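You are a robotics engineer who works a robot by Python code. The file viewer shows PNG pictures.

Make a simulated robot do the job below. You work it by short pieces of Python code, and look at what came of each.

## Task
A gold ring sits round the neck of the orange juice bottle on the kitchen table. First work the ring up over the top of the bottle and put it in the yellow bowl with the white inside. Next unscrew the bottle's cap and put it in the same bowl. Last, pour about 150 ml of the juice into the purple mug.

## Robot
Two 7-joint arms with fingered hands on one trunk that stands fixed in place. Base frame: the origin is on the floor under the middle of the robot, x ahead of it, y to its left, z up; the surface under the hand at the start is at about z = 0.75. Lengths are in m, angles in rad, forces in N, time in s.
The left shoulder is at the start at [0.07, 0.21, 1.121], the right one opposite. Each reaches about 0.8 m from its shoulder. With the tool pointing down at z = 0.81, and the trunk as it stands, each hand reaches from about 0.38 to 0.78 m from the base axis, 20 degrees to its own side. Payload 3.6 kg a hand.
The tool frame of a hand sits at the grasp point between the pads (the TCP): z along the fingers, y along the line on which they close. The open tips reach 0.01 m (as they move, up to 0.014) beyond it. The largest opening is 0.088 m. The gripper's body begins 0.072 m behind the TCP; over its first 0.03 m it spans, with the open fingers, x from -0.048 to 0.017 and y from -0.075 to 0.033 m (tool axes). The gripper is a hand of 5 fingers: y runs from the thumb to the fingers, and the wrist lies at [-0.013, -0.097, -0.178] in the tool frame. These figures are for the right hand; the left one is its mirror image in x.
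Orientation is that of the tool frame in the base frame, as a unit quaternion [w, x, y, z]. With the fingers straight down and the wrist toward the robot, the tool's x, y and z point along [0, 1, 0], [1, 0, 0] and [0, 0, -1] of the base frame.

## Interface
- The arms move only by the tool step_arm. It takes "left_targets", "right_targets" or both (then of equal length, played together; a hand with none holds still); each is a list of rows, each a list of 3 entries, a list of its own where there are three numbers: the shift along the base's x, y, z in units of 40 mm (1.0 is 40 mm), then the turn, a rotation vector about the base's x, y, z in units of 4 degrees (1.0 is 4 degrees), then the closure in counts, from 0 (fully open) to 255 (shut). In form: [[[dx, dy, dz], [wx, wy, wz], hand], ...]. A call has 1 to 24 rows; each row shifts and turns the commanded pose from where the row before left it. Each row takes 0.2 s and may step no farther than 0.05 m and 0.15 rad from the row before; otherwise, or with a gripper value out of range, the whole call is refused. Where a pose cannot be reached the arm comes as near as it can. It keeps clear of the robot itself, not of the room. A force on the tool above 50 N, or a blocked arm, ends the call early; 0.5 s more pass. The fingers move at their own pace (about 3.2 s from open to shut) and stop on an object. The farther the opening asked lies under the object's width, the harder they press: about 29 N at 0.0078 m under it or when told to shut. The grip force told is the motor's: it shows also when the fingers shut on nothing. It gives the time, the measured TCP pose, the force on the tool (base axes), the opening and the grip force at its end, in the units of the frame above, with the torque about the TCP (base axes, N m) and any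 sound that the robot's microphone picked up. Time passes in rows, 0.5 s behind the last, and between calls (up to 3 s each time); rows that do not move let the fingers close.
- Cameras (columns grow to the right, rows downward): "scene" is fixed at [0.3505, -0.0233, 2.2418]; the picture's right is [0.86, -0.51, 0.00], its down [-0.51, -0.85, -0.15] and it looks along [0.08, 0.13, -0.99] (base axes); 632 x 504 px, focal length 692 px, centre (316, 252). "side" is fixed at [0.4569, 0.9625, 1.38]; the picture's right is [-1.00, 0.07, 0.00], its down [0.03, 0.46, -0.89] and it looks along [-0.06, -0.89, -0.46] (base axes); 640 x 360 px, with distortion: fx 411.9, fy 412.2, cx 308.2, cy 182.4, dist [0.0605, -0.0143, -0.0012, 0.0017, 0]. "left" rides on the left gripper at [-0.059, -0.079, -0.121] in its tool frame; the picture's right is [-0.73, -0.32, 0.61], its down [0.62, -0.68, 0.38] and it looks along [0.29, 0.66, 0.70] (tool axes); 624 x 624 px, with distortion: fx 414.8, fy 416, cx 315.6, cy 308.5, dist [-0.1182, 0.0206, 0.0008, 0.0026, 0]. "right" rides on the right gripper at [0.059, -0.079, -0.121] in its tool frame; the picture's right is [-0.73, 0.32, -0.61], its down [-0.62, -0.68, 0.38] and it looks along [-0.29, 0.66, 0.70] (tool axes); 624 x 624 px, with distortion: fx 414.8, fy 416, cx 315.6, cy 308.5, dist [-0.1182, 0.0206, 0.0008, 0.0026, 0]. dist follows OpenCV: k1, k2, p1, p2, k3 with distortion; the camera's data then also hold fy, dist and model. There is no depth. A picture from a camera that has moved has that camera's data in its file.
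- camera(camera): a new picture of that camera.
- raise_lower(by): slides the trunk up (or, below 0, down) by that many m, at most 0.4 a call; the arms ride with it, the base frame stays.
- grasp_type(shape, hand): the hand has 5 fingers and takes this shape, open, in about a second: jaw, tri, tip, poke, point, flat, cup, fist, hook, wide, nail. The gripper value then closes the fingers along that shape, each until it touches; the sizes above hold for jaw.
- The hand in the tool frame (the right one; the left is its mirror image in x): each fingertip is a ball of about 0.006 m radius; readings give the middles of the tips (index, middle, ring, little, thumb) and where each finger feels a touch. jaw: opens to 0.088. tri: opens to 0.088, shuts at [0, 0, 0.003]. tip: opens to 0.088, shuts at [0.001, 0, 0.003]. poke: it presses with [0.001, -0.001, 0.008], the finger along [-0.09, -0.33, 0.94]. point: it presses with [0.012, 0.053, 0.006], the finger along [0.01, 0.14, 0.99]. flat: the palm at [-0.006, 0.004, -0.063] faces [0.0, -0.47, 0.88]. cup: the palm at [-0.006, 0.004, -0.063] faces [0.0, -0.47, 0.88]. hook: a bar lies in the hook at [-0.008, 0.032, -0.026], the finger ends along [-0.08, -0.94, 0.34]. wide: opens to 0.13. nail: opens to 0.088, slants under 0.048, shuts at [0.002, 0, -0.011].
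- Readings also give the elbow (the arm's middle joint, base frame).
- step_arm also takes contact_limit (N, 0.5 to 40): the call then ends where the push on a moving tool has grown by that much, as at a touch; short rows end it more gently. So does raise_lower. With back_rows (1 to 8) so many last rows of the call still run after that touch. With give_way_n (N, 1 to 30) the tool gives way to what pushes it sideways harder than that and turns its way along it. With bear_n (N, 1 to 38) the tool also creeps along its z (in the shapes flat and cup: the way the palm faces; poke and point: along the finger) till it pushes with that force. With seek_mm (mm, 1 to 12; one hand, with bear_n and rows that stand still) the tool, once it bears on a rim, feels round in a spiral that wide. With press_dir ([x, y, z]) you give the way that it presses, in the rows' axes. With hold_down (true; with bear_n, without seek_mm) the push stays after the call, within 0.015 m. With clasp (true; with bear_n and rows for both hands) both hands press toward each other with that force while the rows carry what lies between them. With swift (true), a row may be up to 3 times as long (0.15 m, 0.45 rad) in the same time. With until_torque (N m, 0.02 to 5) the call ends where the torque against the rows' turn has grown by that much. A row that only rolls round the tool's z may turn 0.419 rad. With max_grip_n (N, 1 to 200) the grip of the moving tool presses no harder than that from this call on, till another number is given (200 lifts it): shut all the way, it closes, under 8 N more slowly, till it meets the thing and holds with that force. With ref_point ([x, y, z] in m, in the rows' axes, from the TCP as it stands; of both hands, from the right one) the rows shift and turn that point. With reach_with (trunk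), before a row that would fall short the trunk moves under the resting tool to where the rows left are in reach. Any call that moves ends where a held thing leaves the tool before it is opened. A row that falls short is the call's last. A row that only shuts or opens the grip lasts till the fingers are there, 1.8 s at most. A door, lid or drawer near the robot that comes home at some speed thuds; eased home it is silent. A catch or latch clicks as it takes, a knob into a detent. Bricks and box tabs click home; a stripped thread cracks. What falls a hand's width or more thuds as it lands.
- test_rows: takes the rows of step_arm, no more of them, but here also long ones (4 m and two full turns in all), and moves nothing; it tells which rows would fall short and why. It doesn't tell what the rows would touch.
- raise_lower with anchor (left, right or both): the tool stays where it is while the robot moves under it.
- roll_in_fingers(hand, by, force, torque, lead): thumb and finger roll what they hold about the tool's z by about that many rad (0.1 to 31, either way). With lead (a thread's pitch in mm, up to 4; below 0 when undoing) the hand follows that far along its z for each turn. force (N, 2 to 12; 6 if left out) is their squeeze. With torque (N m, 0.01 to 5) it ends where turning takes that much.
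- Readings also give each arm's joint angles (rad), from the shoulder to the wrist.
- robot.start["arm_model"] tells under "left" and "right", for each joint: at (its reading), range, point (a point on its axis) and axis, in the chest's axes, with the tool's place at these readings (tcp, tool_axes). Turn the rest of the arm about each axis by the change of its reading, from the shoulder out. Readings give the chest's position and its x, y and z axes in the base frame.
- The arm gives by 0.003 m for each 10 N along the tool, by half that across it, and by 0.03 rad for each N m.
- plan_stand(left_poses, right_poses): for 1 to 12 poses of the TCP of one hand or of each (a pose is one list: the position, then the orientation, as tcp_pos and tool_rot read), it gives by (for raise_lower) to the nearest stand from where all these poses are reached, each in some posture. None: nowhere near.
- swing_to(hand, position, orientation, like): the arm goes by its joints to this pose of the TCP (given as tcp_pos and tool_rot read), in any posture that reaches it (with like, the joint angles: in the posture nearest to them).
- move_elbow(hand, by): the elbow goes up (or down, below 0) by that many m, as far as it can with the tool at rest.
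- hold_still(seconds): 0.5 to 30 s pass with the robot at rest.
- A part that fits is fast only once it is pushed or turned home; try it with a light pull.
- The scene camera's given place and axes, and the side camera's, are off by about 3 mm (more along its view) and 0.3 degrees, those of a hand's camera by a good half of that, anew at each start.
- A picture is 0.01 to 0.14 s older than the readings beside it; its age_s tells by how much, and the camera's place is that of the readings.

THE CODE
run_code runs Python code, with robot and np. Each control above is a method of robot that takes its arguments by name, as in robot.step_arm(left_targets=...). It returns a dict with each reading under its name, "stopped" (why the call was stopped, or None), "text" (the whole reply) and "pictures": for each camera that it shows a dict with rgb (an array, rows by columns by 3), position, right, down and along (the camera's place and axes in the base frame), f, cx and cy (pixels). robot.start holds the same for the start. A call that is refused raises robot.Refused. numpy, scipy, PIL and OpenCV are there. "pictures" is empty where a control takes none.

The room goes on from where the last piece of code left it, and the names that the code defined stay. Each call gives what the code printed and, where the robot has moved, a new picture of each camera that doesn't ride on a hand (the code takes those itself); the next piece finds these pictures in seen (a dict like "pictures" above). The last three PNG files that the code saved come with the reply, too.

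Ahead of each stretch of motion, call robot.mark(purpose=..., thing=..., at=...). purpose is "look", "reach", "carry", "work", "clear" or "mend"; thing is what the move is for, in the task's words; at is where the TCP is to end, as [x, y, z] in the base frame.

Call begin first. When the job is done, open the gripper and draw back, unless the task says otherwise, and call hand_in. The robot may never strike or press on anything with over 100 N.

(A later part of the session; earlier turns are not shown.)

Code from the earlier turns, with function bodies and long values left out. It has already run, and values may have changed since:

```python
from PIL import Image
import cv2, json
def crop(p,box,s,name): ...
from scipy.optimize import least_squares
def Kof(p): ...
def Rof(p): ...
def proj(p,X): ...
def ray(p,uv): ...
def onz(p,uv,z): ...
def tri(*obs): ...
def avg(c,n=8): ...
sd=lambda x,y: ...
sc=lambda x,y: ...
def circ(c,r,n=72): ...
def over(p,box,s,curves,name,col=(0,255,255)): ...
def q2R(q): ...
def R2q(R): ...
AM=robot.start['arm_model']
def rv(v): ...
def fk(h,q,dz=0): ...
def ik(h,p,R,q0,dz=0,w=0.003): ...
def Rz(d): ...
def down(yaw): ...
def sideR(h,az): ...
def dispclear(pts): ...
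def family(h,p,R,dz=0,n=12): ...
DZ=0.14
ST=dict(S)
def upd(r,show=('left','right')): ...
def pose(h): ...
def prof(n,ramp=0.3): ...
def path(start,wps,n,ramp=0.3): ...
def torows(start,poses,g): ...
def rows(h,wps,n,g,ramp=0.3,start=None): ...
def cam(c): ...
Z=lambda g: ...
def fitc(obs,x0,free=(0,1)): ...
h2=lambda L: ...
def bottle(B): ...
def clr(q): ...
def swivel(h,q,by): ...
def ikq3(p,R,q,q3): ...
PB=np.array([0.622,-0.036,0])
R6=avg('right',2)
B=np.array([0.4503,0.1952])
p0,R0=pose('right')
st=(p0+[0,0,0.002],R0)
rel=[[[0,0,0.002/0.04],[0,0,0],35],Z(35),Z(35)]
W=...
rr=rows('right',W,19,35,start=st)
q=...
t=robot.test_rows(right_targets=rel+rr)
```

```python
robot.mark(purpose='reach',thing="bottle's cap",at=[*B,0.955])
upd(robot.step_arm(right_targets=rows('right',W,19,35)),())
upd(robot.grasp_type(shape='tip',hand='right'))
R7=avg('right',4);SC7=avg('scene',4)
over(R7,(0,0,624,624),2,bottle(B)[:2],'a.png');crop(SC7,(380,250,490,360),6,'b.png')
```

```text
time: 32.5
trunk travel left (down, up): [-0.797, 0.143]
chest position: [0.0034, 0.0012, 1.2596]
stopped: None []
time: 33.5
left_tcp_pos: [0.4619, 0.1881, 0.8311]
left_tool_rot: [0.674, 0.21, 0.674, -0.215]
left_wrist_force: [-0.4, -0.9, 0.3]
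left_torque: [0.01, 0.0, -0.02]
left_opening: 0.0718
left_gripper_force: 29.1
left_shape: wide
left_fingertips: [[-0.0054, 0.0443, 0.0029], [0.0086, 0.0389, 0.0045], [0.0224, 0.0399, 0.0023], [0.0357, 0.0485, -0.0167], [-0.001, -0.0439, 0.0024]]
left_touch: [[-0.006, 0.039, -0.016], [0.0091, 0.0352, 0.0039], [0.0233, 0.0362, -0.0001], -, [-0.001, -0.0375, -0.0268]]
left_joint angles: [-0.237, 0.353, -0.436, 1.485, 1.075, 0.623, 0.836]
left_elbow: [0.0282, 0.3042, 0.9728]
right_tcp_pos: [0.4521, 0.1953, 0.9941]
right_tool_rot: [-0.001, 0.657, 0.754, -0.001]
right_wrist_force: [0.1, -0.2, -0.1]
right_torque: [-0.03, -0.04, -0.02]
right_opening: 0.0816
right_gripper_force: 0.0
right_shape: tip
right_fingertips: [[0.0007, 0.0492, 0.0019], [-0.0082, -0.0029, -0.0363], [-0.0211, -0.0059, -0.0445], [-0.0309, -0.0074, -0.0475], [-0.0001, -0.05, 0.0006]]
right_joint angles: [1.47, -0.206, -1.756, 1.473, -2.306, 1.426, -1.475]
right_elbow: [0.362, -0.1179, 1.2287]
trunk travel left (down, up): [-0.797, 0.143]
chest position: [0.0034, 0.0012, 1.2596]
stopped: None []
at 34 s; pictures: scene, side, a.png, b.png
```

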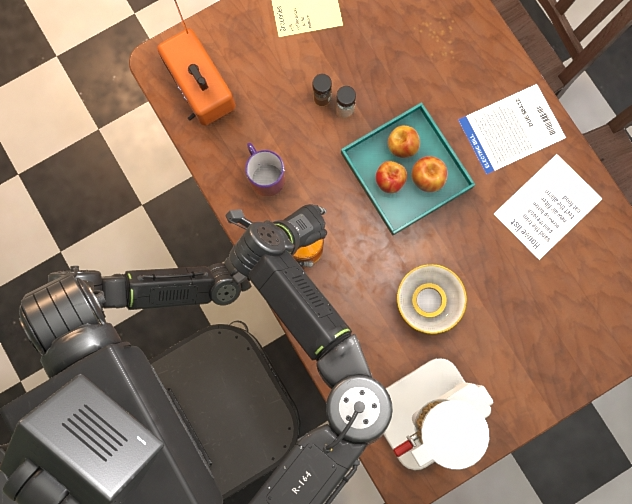

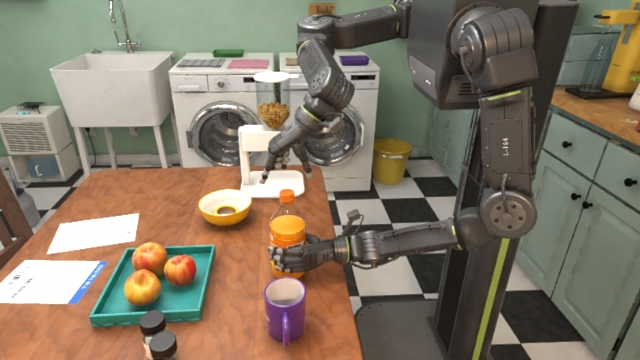

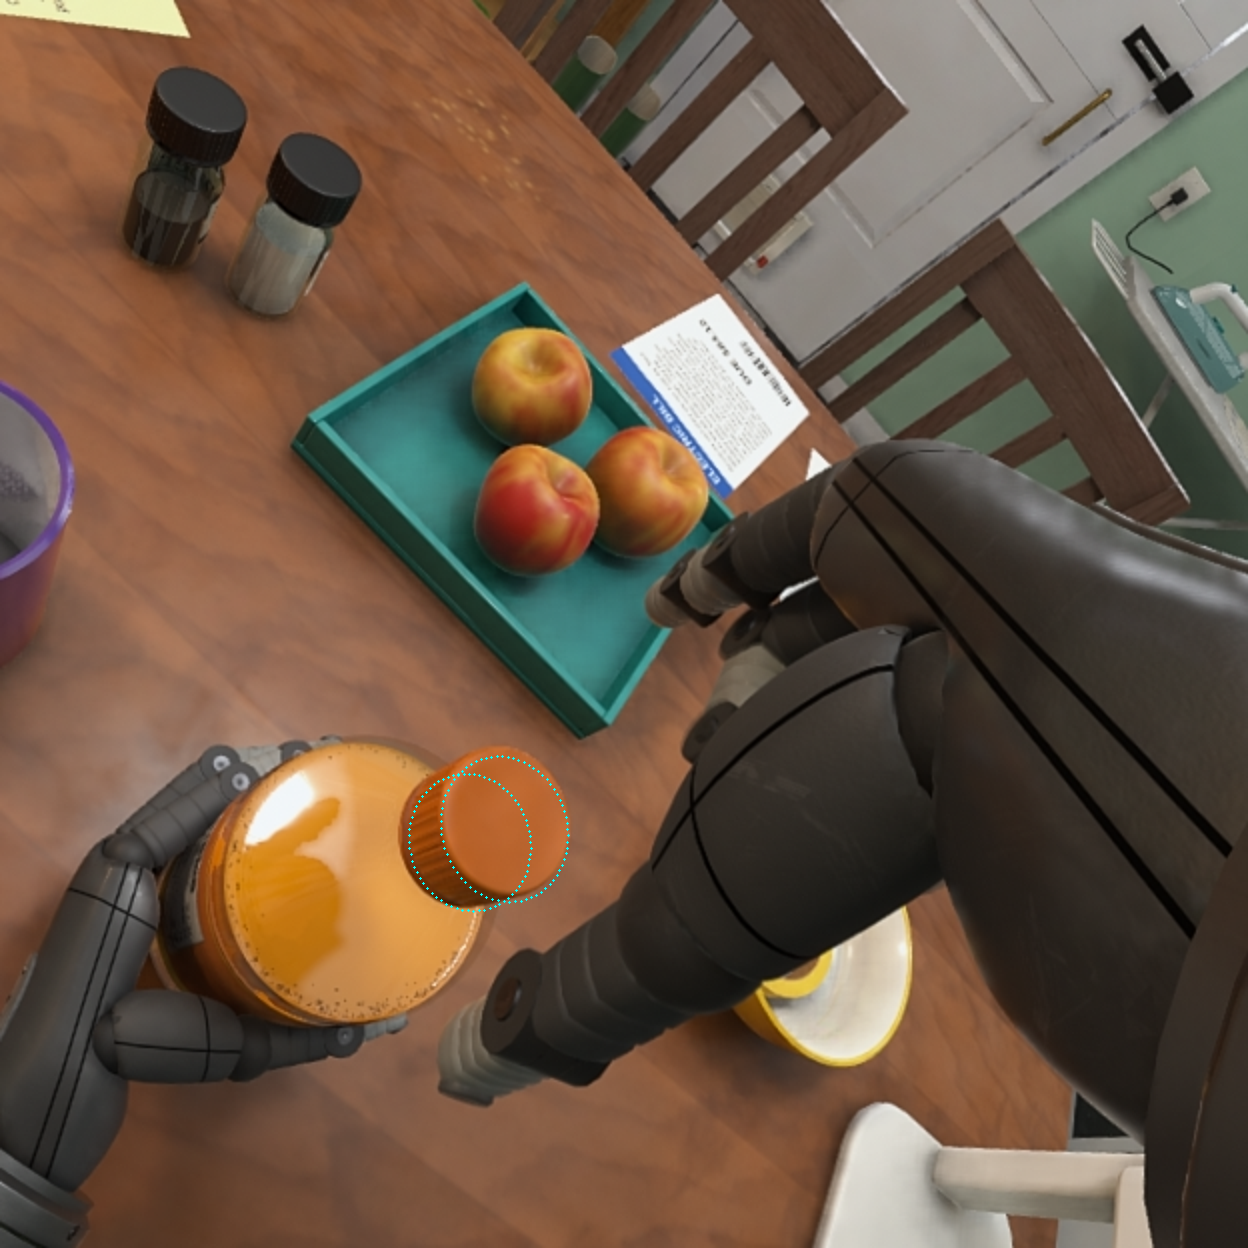

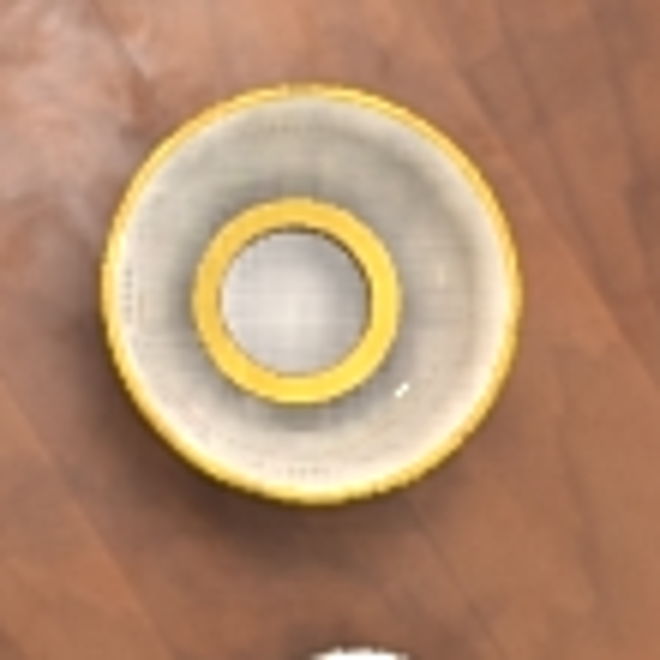

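```python
x,e=fitc([(R7,h2([(498,747),(545,768),(568,828),(550,880),(510,898),(460,870),(443,815)]))],[*B,0.960,0.0158],(0,1,3));print(x,e)
B=x[:2].copy()
RC=down(14)
GC=np.array([*B,0.955])-RC@np.array([0.0007,0,0])
rr=rows('right',[(GC,RC)],6,[30,60,90,105,110,110])
upd(robot.step_arm(right_targets=rr,max_grip_n=200),())
print(ST['right_tcp_pos'],GC)
err=GC-pose('right')[0]
upd(robot.step_arm(right_targets=[[(err/0.04*(np.linalg.norm(err)>0.0012)).tolist(),[0,0,0],125],Z(255),Z(255)]))
R8=avg('right',3);L8=avg('left',3)
over(R8,(150,200,550,600),2.5,bottle(B)[:2],'a.png');over(L8,(324,0,624,300),3,bottle(B)[:2],'b.png')
```

```text
[0.4517 0.1958 0.96   0.0158] [0.8 0.2 1.  0.2 0.9 0.1 1. ]
time: 37.8
trunk travel left (down, up): [-0.797, 0.143]
chest position: [0.0035, 0.0011, 1.2599]
stopped: None []
[0.4496, 0.1947, 0.9545] [0.4519 0.1951 0.955 ]
time: 39.9
left_tcp_pos: [0.4621, 0.1878, 0.8313]
left_tool_rot: [0.674, 0.209, 0.675, -0.216]
left_wrist_force: [0.3, -0.6, 0.5]
left_mean force: [-0.23, -0.06, 0.0]
left_torque: [-0.1, 0.09, -0.06]
left_opening: 0.0718
left_gripper_force: 29.4
left_shape: wide
left_fingertips: [[-0.0054, 0.0443, 0.0029], [0.0086, 0.0389, 0.0045], [0.023, 0.0401, 0.0009], [0.0357, 0.0485, -0.0167], [0.0007, -0.0435, 0.002]]
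left_touch: [[-0.0063, 0.0392, -0.0164], [0.0086, 0.0346, 0.0041], [0.0225, 0.0361, 0.0014], -, [-0.0005, -0.0373, -0.0264]]
left_joint angles: [-0.236, 0.353, -0.436, 1.484, 1.075, 0.621, 0.838]
left_elbow: [0.0282, 0.3042, 0.9728]
right_tcp_pos: [0.4521, 0.196, 0.9555]
right_tool_rot: [-0.002, 0.615, 0.789, 0.0]
right_wrist_force: [-1.8, -0.7, 0.1]
right_mean force: [-0.71, 0.02, -0.24]
right_torque: [-0.02, 0.03, 0.08]
right_opening: 0.0227
right_gripper_force: 28.8
right_shape: tip
right_fingertips: [[0.0007, 0.0181, 0.0025], [-0.0074, -0.0037, -0.0462], [-0.0212, -0.0063, -0.0523], [-0.03, -0.0072, -0.0567], [-0.0021, -0.0185, 0.0025]]
right_touch: [[-0.0003, 0.016, 0.0037], -, -, -, [-0.0015, -0.0155, 0.002]]
right_joint angles: [1.353, -0.171, -1.766, 1.459, -2.428, 1.339, -1.578]
right_elbow: [0.3585, -0.1313, 1.1935]
right joints allow a turn about the tool's z of: [0.349, -1.047]
trunk travel left (down, up): [-0.797, 0.143]
chest position: [0.0035, 0.0012, 1.2599]
stopped: None []
at 40 s; pictures: scene, side, a.png, b.png
```

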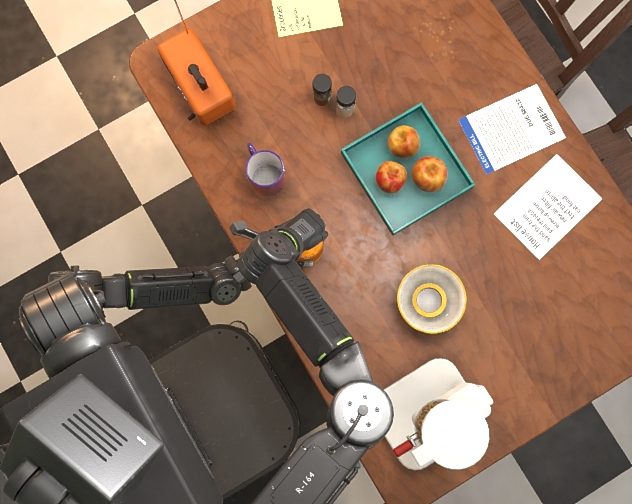

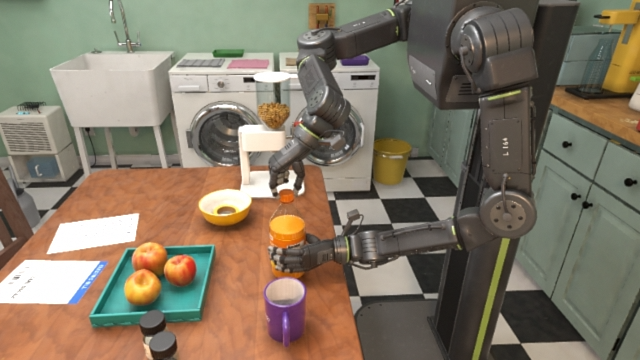

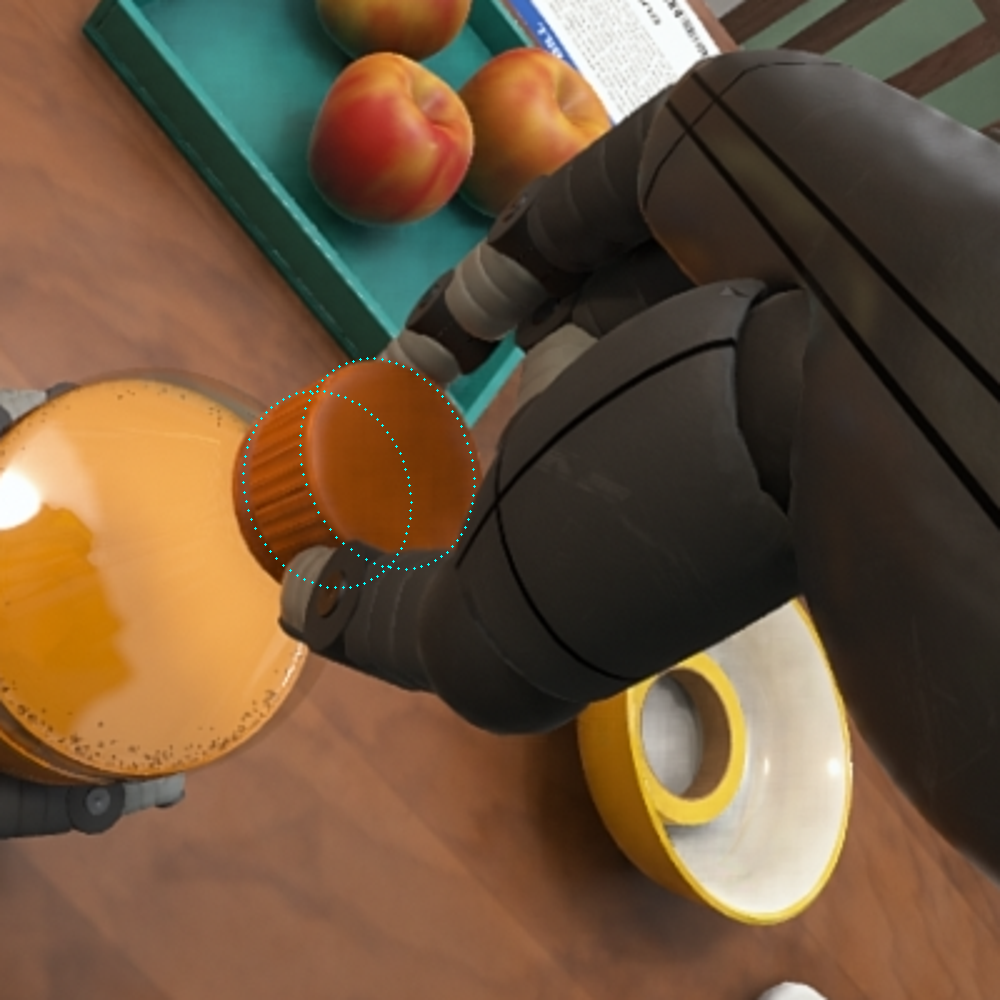

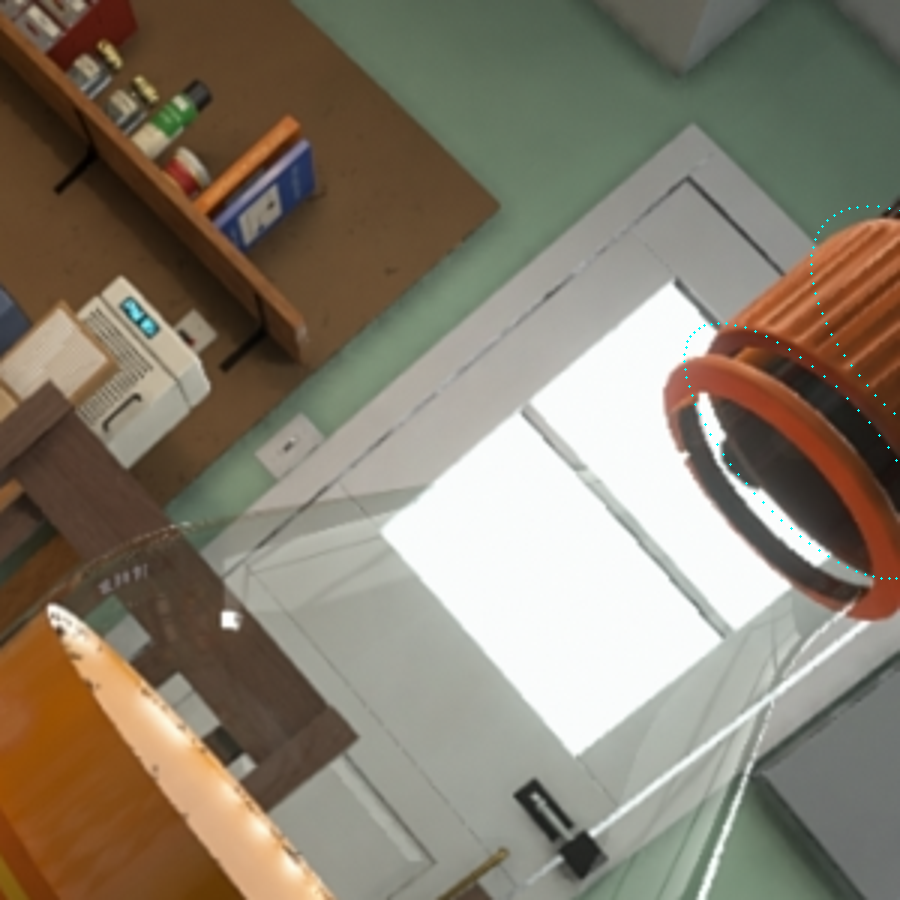

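```python
robot.mark(purpose='work',thing="bottle's cap",at=GC.tolist())
rr=[[[0,0,0.001],[0,0,a/4],255] for a in (2,4,5,6,6,6,5,4,2)]
upd(robot.step_arm(right_targets=rr,until_torque=1.2))
print(clr(ST['right_joint angles']))
R9=avg('right',3);L9=avg('left',3)
over(R9,(150,200,550,600),2.5,bottle(B)[:2],'a.png')
Image.fromarray(np.hstack([L8['rgb'],L9['rgb']])).save('b.png')
```

```text
time: 42.3
left_tcp_pos: [0.4618, 0.1893, 0.8321]
left_tool_rot: [0.677, 0.204, 0.675, -0.211]
left_wrist_force: [-1.3, 3.4, 0.0]
left_torque: [-0.08, -0.02, 0.41]
left_opening: 0.0721
left_gripper_force: 28.8
left_shape: wide
left_fingertips: [[-0.0051, 0.0451, 0.0034], [0.0086, 0.0389, 0.0045], [0.023, 0.0413, 0.0009], [0.0357, 0.0485, -0.0167], [0.0007, -0.0435, 0.002]]
left_touch: [[-0.0052, 0.0392, -0.0168], [0.0091, 0.0367, 0.0029], [0.0225, 0.0371, 0.001], -, [-0.0009, -0.0361, -0.0261]]
left_joint angles: [-0.241, 0.344, -0.429, 1.484, 1.079, 0.632, 0.829]
left_elbow: [0.0233, 0.3004, 0.9706]
right_tcp_pos: [0.4527, 0.1945, 0.9564]
right_tool_rot: [-0.002, 0.316, 0.949, 0.001]
right_wrist_force: [1.2, -2.6, -0.7]
right_torque: [0.0, -0.08, -0.53]
right_opening: 0.0213
right_gripper_force: 29.1
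right_shape: tip
right_fingertips: [[0.0002, 0.0184, 0.0026], [-0.007, -0.002, -0.0491], [-0.0207, -0.0043, -0.056], [-0.0304, -0.0059, -0.0588], [0.0128, -0.016, 0.002]]
right_touch: [[0.0007, 0.0153, 0.0031], -, -, -, [0.0107, -0.0142, 0.0006]]
right_joint angles: [1.299, -0.007, -1.672, 1.501, -2.278, 0.948, -2.363]
right_elbow: [0.363, -0.1785, 1.1752]
right joints allow a turn about the tool's z of: [1.047, -0.349]
trunk travel left (down, up): [-0.797, 0.143]
chest position: [0.0039, 0.001, 1.2598]
stopped: None []
(np.float64(0.046), np.float64(0.024), array([ 0.364, -0.179,  1.176]))
at 42 s; pictures: scene, side, a.png, b.png
```

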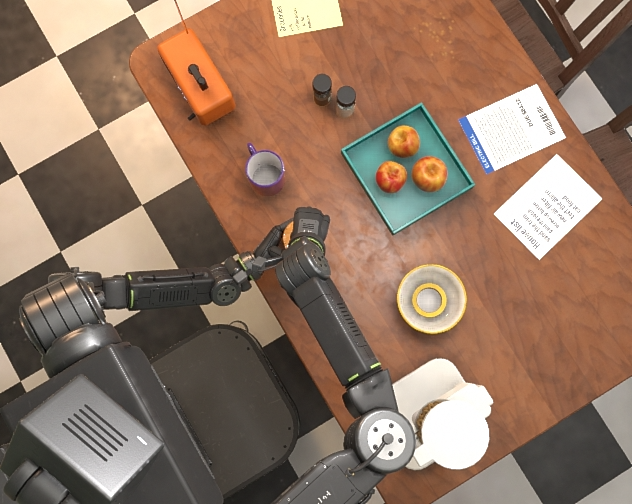

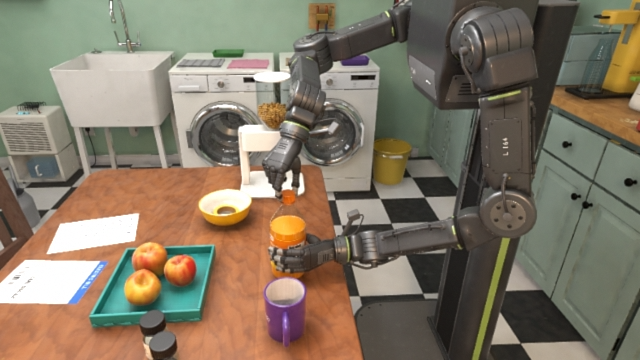

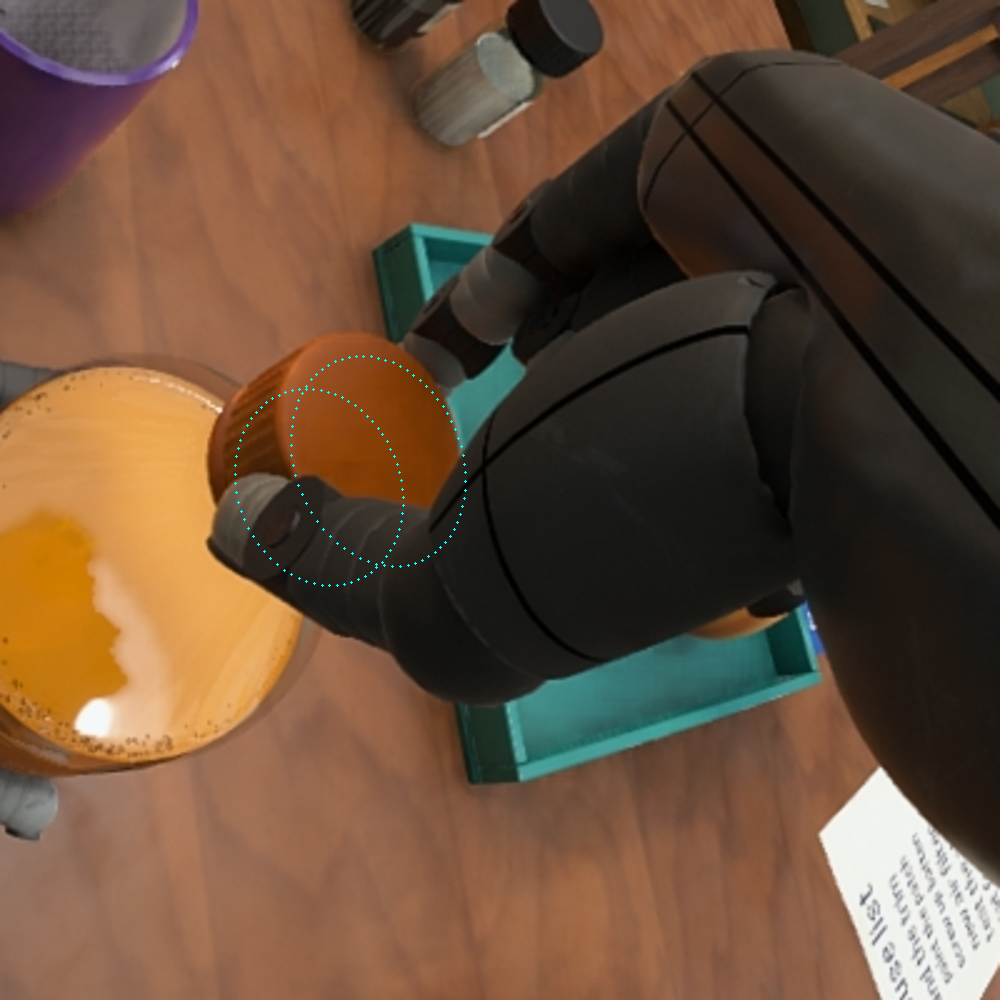

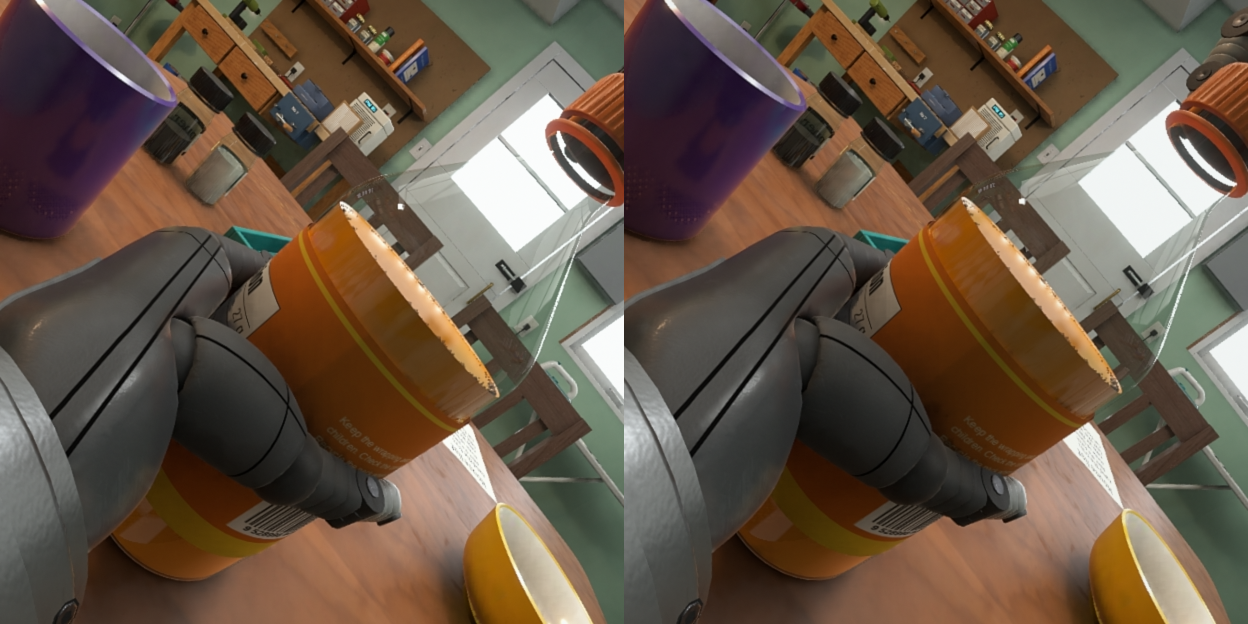

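```python
L9=avg('left',6);R9=avg('right',6)
a=crop(L8,(524,50,624,220),6,'t.png');b=crop(L9,(524,50,624,220),6,'t.png')
import os;os.remove('t.png')
Image.fromarray(np.hstack([np.array(a),np.array(b)])).save('a.png')
f25=lambda L:[(150+(x+.5)/2.5-.5,200+(y+.5)/2.5-.5) for x,y in L]
x8,e=fitc([(R8,f25([(372,360),(440,390),(478,470),(325,385),(307,450),(325,515)]))],[*B,0.960,0.0155],(0,1));print(x8,e)
x9,e=fitc([(R9,f25([(345,333),(410,355),(455,440),(295,358),(277,420),(292,472)]))],[*B,0.960,0.0155],(0,1));print(x9,e)
def unwrap(p,c,r=0.0157,z0=0.940,z1=0.962):
    A,Zz=np.meshgrid(np.radians(np.arange(60,280,0.2)),np.linspace(z1,z0,150))
    uv=proj(p,np.c_[c[0]+r*np.cos(A).ravel(),c[1]+r*np.sin(A).ravel(),Zz.ravel()]).astype(np.float32)
    return cv2.remap(p['rgb'],uv[:,0].reshape(A.shape),uv[:,1].reshape(A.shape),cv2.INTER_CUBIC)
Image.fromarray(np.clip(np.vstack([unwrap(R8,x8),unwrap(R9,x9),unwrap(L8,x8),unwrap(L9,x9)])*1.5,0,255).astype(np.uint8)).save('b.png')
crop(SC7,(320,360,500,490),6,'c.png')
```

```text
[0.4523 0.1949 0.96   0.0155] [0.1 0.1 0.  0.1 0.3 0.3]
[0.4504 0.1996 0.96   0.0155] [0.6 0.6 0.8 0.4 0.7 0. ]
at 42 s; pictures: a.png, b.png, c.png
```

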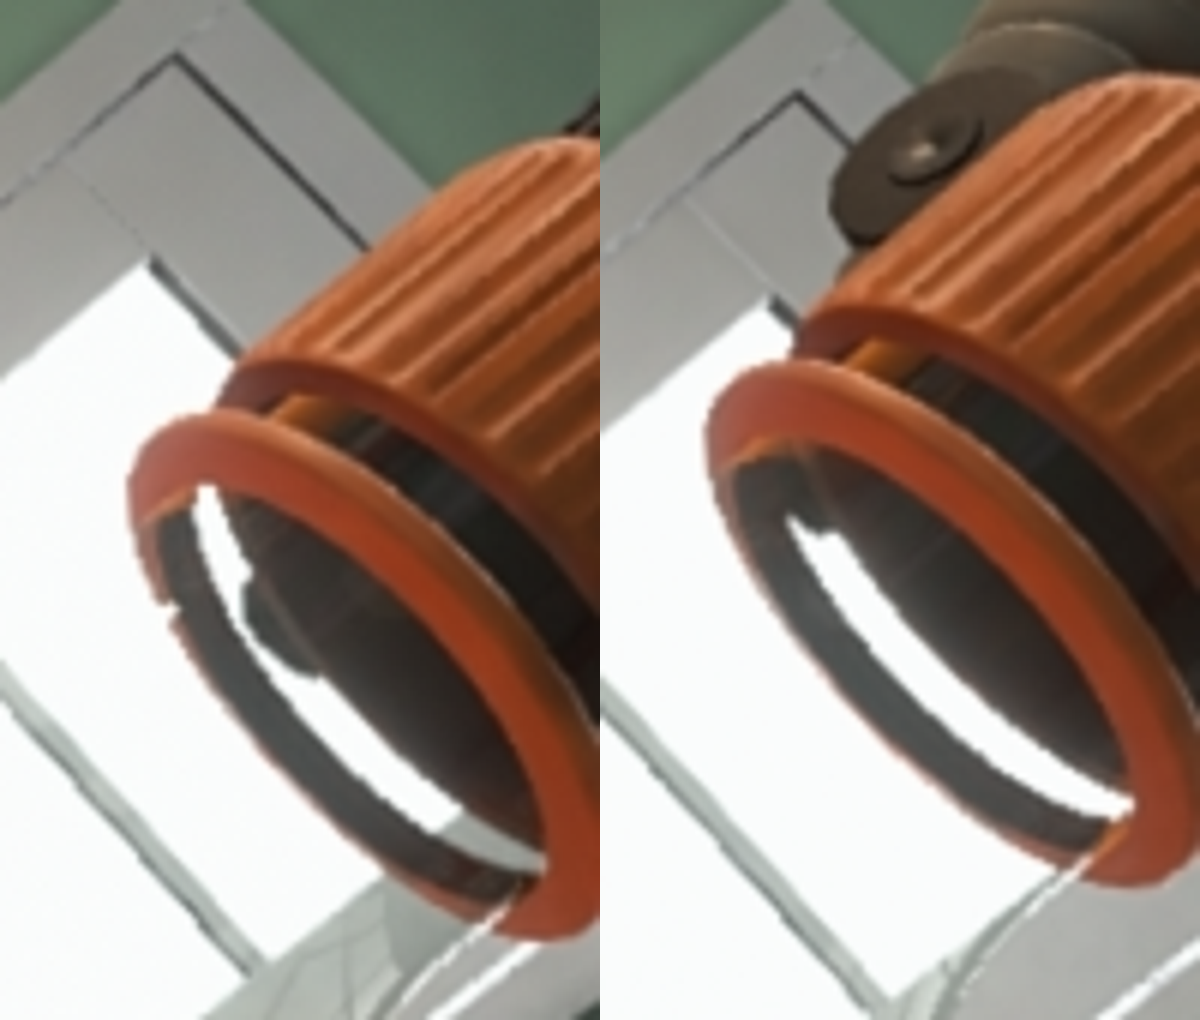

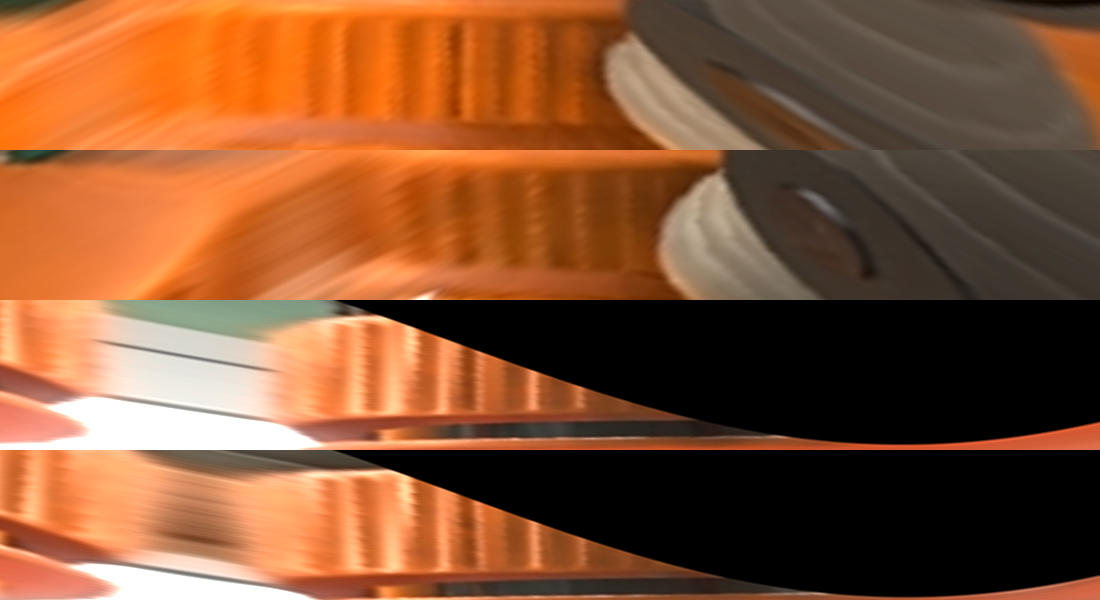

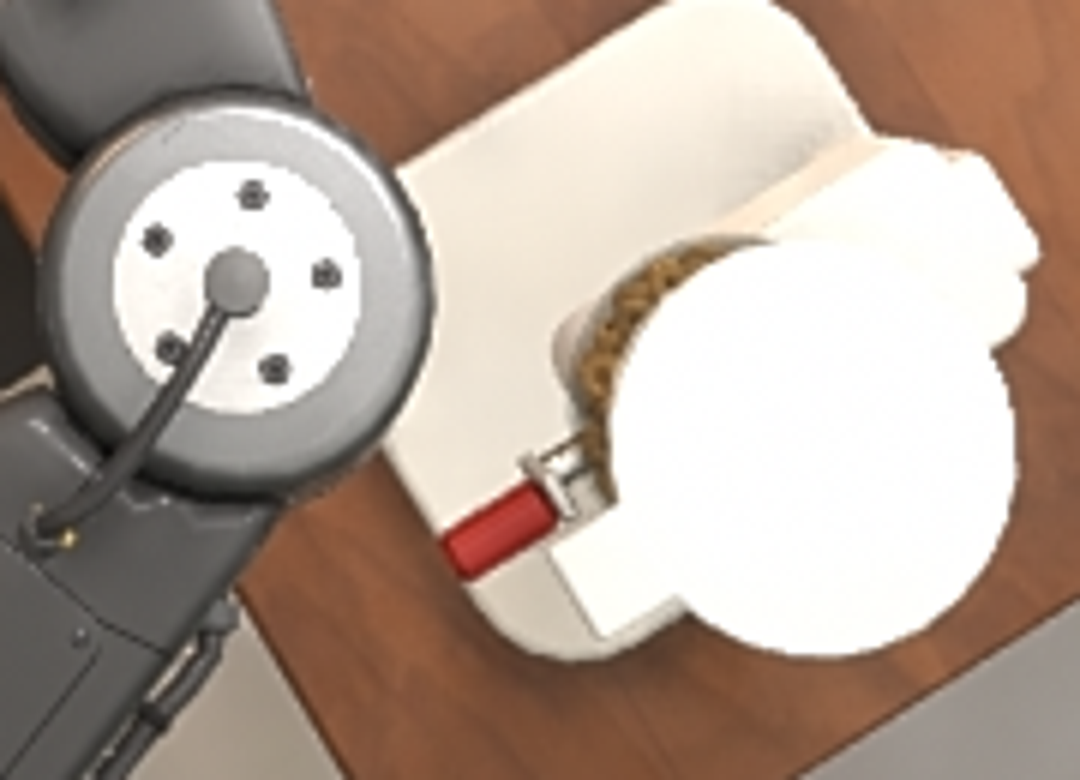

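```python
pL,RLm=pose('left')
ax=np.array([0.4505,0.1975,pL[2]])
lr=[[[0,0,0],[0,0,-a/4],255] for a in (2,3,4,3,2)]
upd(robot.step_arm(left_targets=lr,ref_point=(ax-pL).tolist(),until_torque=0.7))
R10=avg('right',3);L10=avg('left',3)
over(R10,(150,200,550,600),2.5,bottle(B)[:2],'a.png')
Image.fromarray(np.hstack([L9['rgb'],L10['rgb']])).save('b.png')
```

```text
time: 43.9
left_tcp_pos: [0.4598, 0.1842, 0.8316]
left_tool_rot: [0.641, 0.287, 0.646, -0.298]
left_wrist_force: [2.8, -2.6, 2.8]
left_torque: [0.04, 0.28, 0.08]
left_opening: 0.0733
left_gripper_force: 29.4
left_shape: wide
left_fingertips: [[-0.0057, 0.0461, 0.0029], [0.0086, 0.0389, 0.0045], [0.0229, 0.0396, 0.0014], [0.0357, 0.0485, -0.0167], [-0.0016, -0.0434, 0.0019]]
left_touch: [[-0.0071, 0.0388, -0.0162], [0.0089, 0.0368, 0.0031], [0.0232, 0.0361, 0.0006], -, [-0.002, -0.0376, -0.0256]]
left_joint angles: [-0.147, 0.557, -0.6, 1.461, 0.972, 0.595, 1.11]
left_elbow: [0.053, 0.3609, 0.9925]
right_tcp_pos: [0.4503, 0.1981, 0.9547]
right_tool_rot: [-0.003, 0.308, 0.951, 0.004]
right_wrist_force: [-3.2, 3.3, -0.4]
right_torque: [0.32, 0.04, -0.06]
right_opening: 0.0221
right_gripper_force: 29.2
right_shape: tip
right_fingertips: [[0.0039, 0.0134, 0.0019], [-0.007, -0.002, -0.0491], [-0.0207, -0.0043, -0.056], [-0.0304, -0.0059, -0.0588], [-0.0204, -0.015, -0.0025]]
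right_touch: [[0.0013, 0.0109, 0.0021], -, -, -, [-0.0172, -0.0133, -0.0042]]
right_joint angles: [1.295, -0.009, -1.674, 1.499, -2.269, 0.932, -2.381]
right_elbow: [0.3635, -0.1789, 1.1738]
left joints allow a turn about the tool's z of: [0.873, -0.524]
trunk travel left (down, up): [-0.797, 0.143]
chest position: [0.0038, 0.0014, 1.2612]
stopped: None []
at 44 s; pictures: scene, side, a.png, b.png
```

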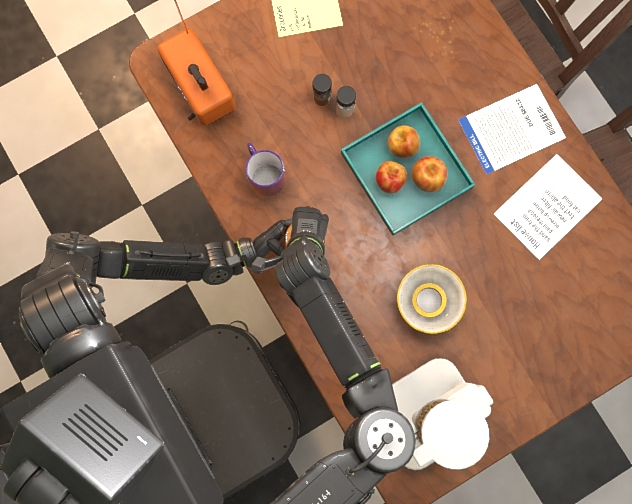

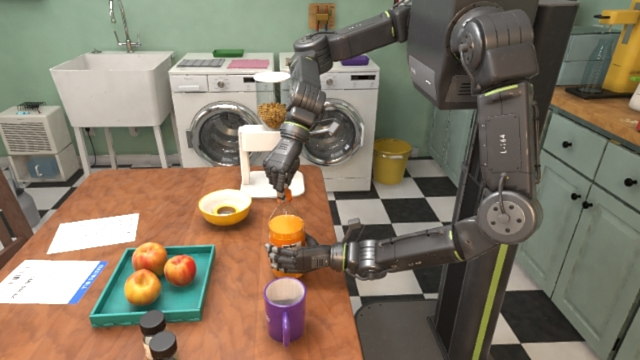

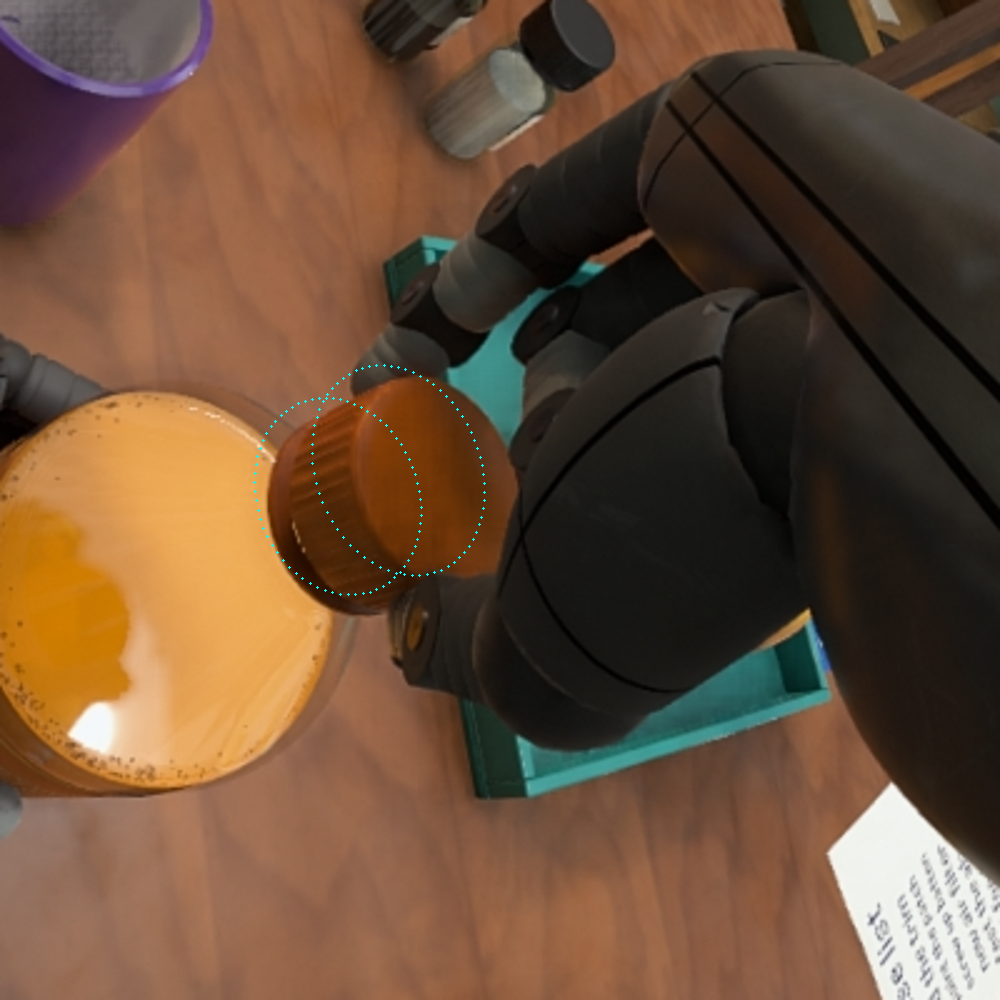

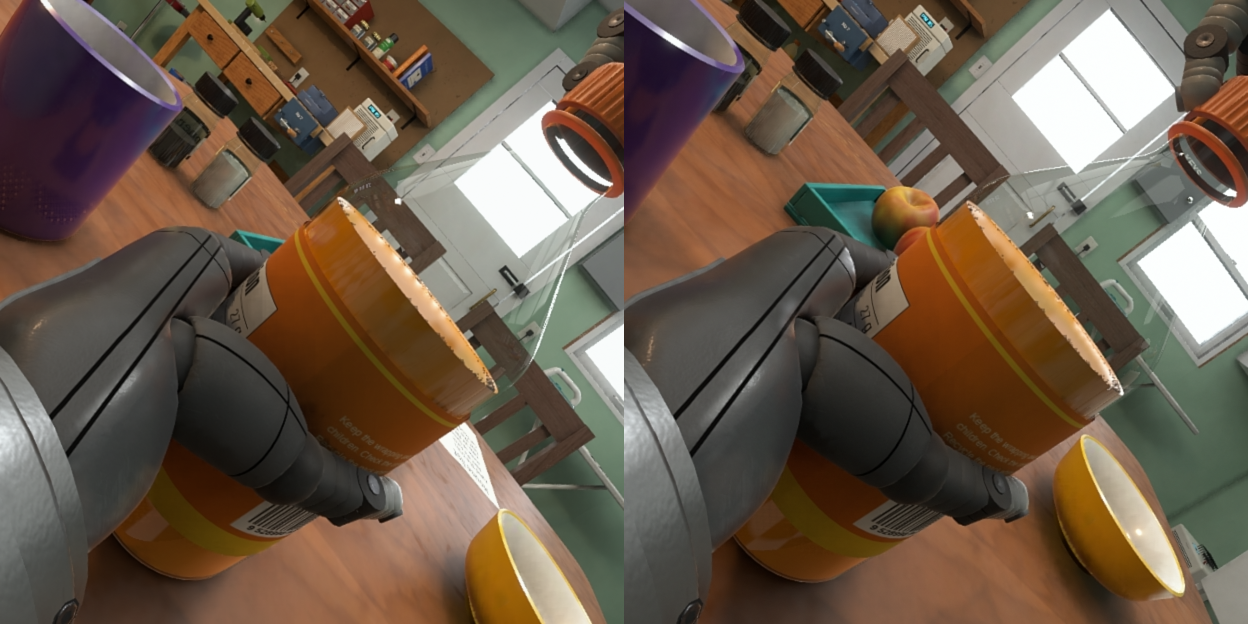

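```python
p0,R0=pose('right')
rr=[Z(125)]+rows('right',[([0.451,0.196,0.9558],down(28))],5,125)
upd(robot.step_arm(right_targets=rr))
R11=avg('right',3);L11=avg('left',3)
over(R11,(150,200,550,600),2.5,bottle(B)[:2],'a.png')
over(L11,(324,0,624,300),3,bottle(B)[:2],'b.png')
```

```text
time: 47.5
left_tcp_pos: [0.4592, 0.1867, 0.8313]
left_tool_rot: [0.643, 0.289, 0.645, -0.296]
left_wrist_force: [-0.6, 0.5, 1.0]
left_torque: [-0.06, 0.04, 0.01]
left_opening: 0.0717
left_gripper_force: 28.8
left_shape: wide
left_fingertips: [[-0.0054, 0.0443, 0.0026], [0.0086, 0.0389, 0.0045], [0.0229, 0.0396, 0.0014], [0.0357, 0.0485, -0.0167], [0.0013, -0.043, 0.0021]]
left_touch: [[-0.0057, 0.0395, -0.0167], [0.009, 0.0357, 0.0037], [0.0227, 0.0361, 0.0009], -, [-0.0006, -0.037, -0.0257]]
left_joint angles: [-0.147, 0.562, -0.606, 1.456, 0.965, 0.607, 1.115]
left_elbow: [0.0559, 0.3591, 0.9931]
right_tcp_pos: [0.4535, 0.193, 0.9579]
right_tool_rot: [0.003, 0.515, 0.857, -0.002]
right_wrist_force: [0.9, -0.6, 0.6]
right_torque: [0.0, 0.0, 0.0]
right_opening: 0.0451
right_gripper_force: 0.1
right_shape: tip
right_fingertips: [[-0.0001, 0.028, 0.0031], [-0.0077, -0.0037, -0.0398], [-0.0211, -0.0061, -0.0452], [-0.0308, -0.0074, -0.0514], [-0.0001, -0.0305, 0.0027]]
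right_joint angles: [1.267, -0.087, -1.662, 1.51, -2.485, 1.251, -1.881]
right_elbow: [0.356, -0.1578, 1.1698]
right joints allow a turn about the tool's z of: [0.698, -0.698]
trunk travel left (down, up): [-0.797, 0.143]
chest position: [0.0033, 0.0014, 1.2612]
stopped: None []
at 48 s; pictures: scene, side, a.png, b.png
```

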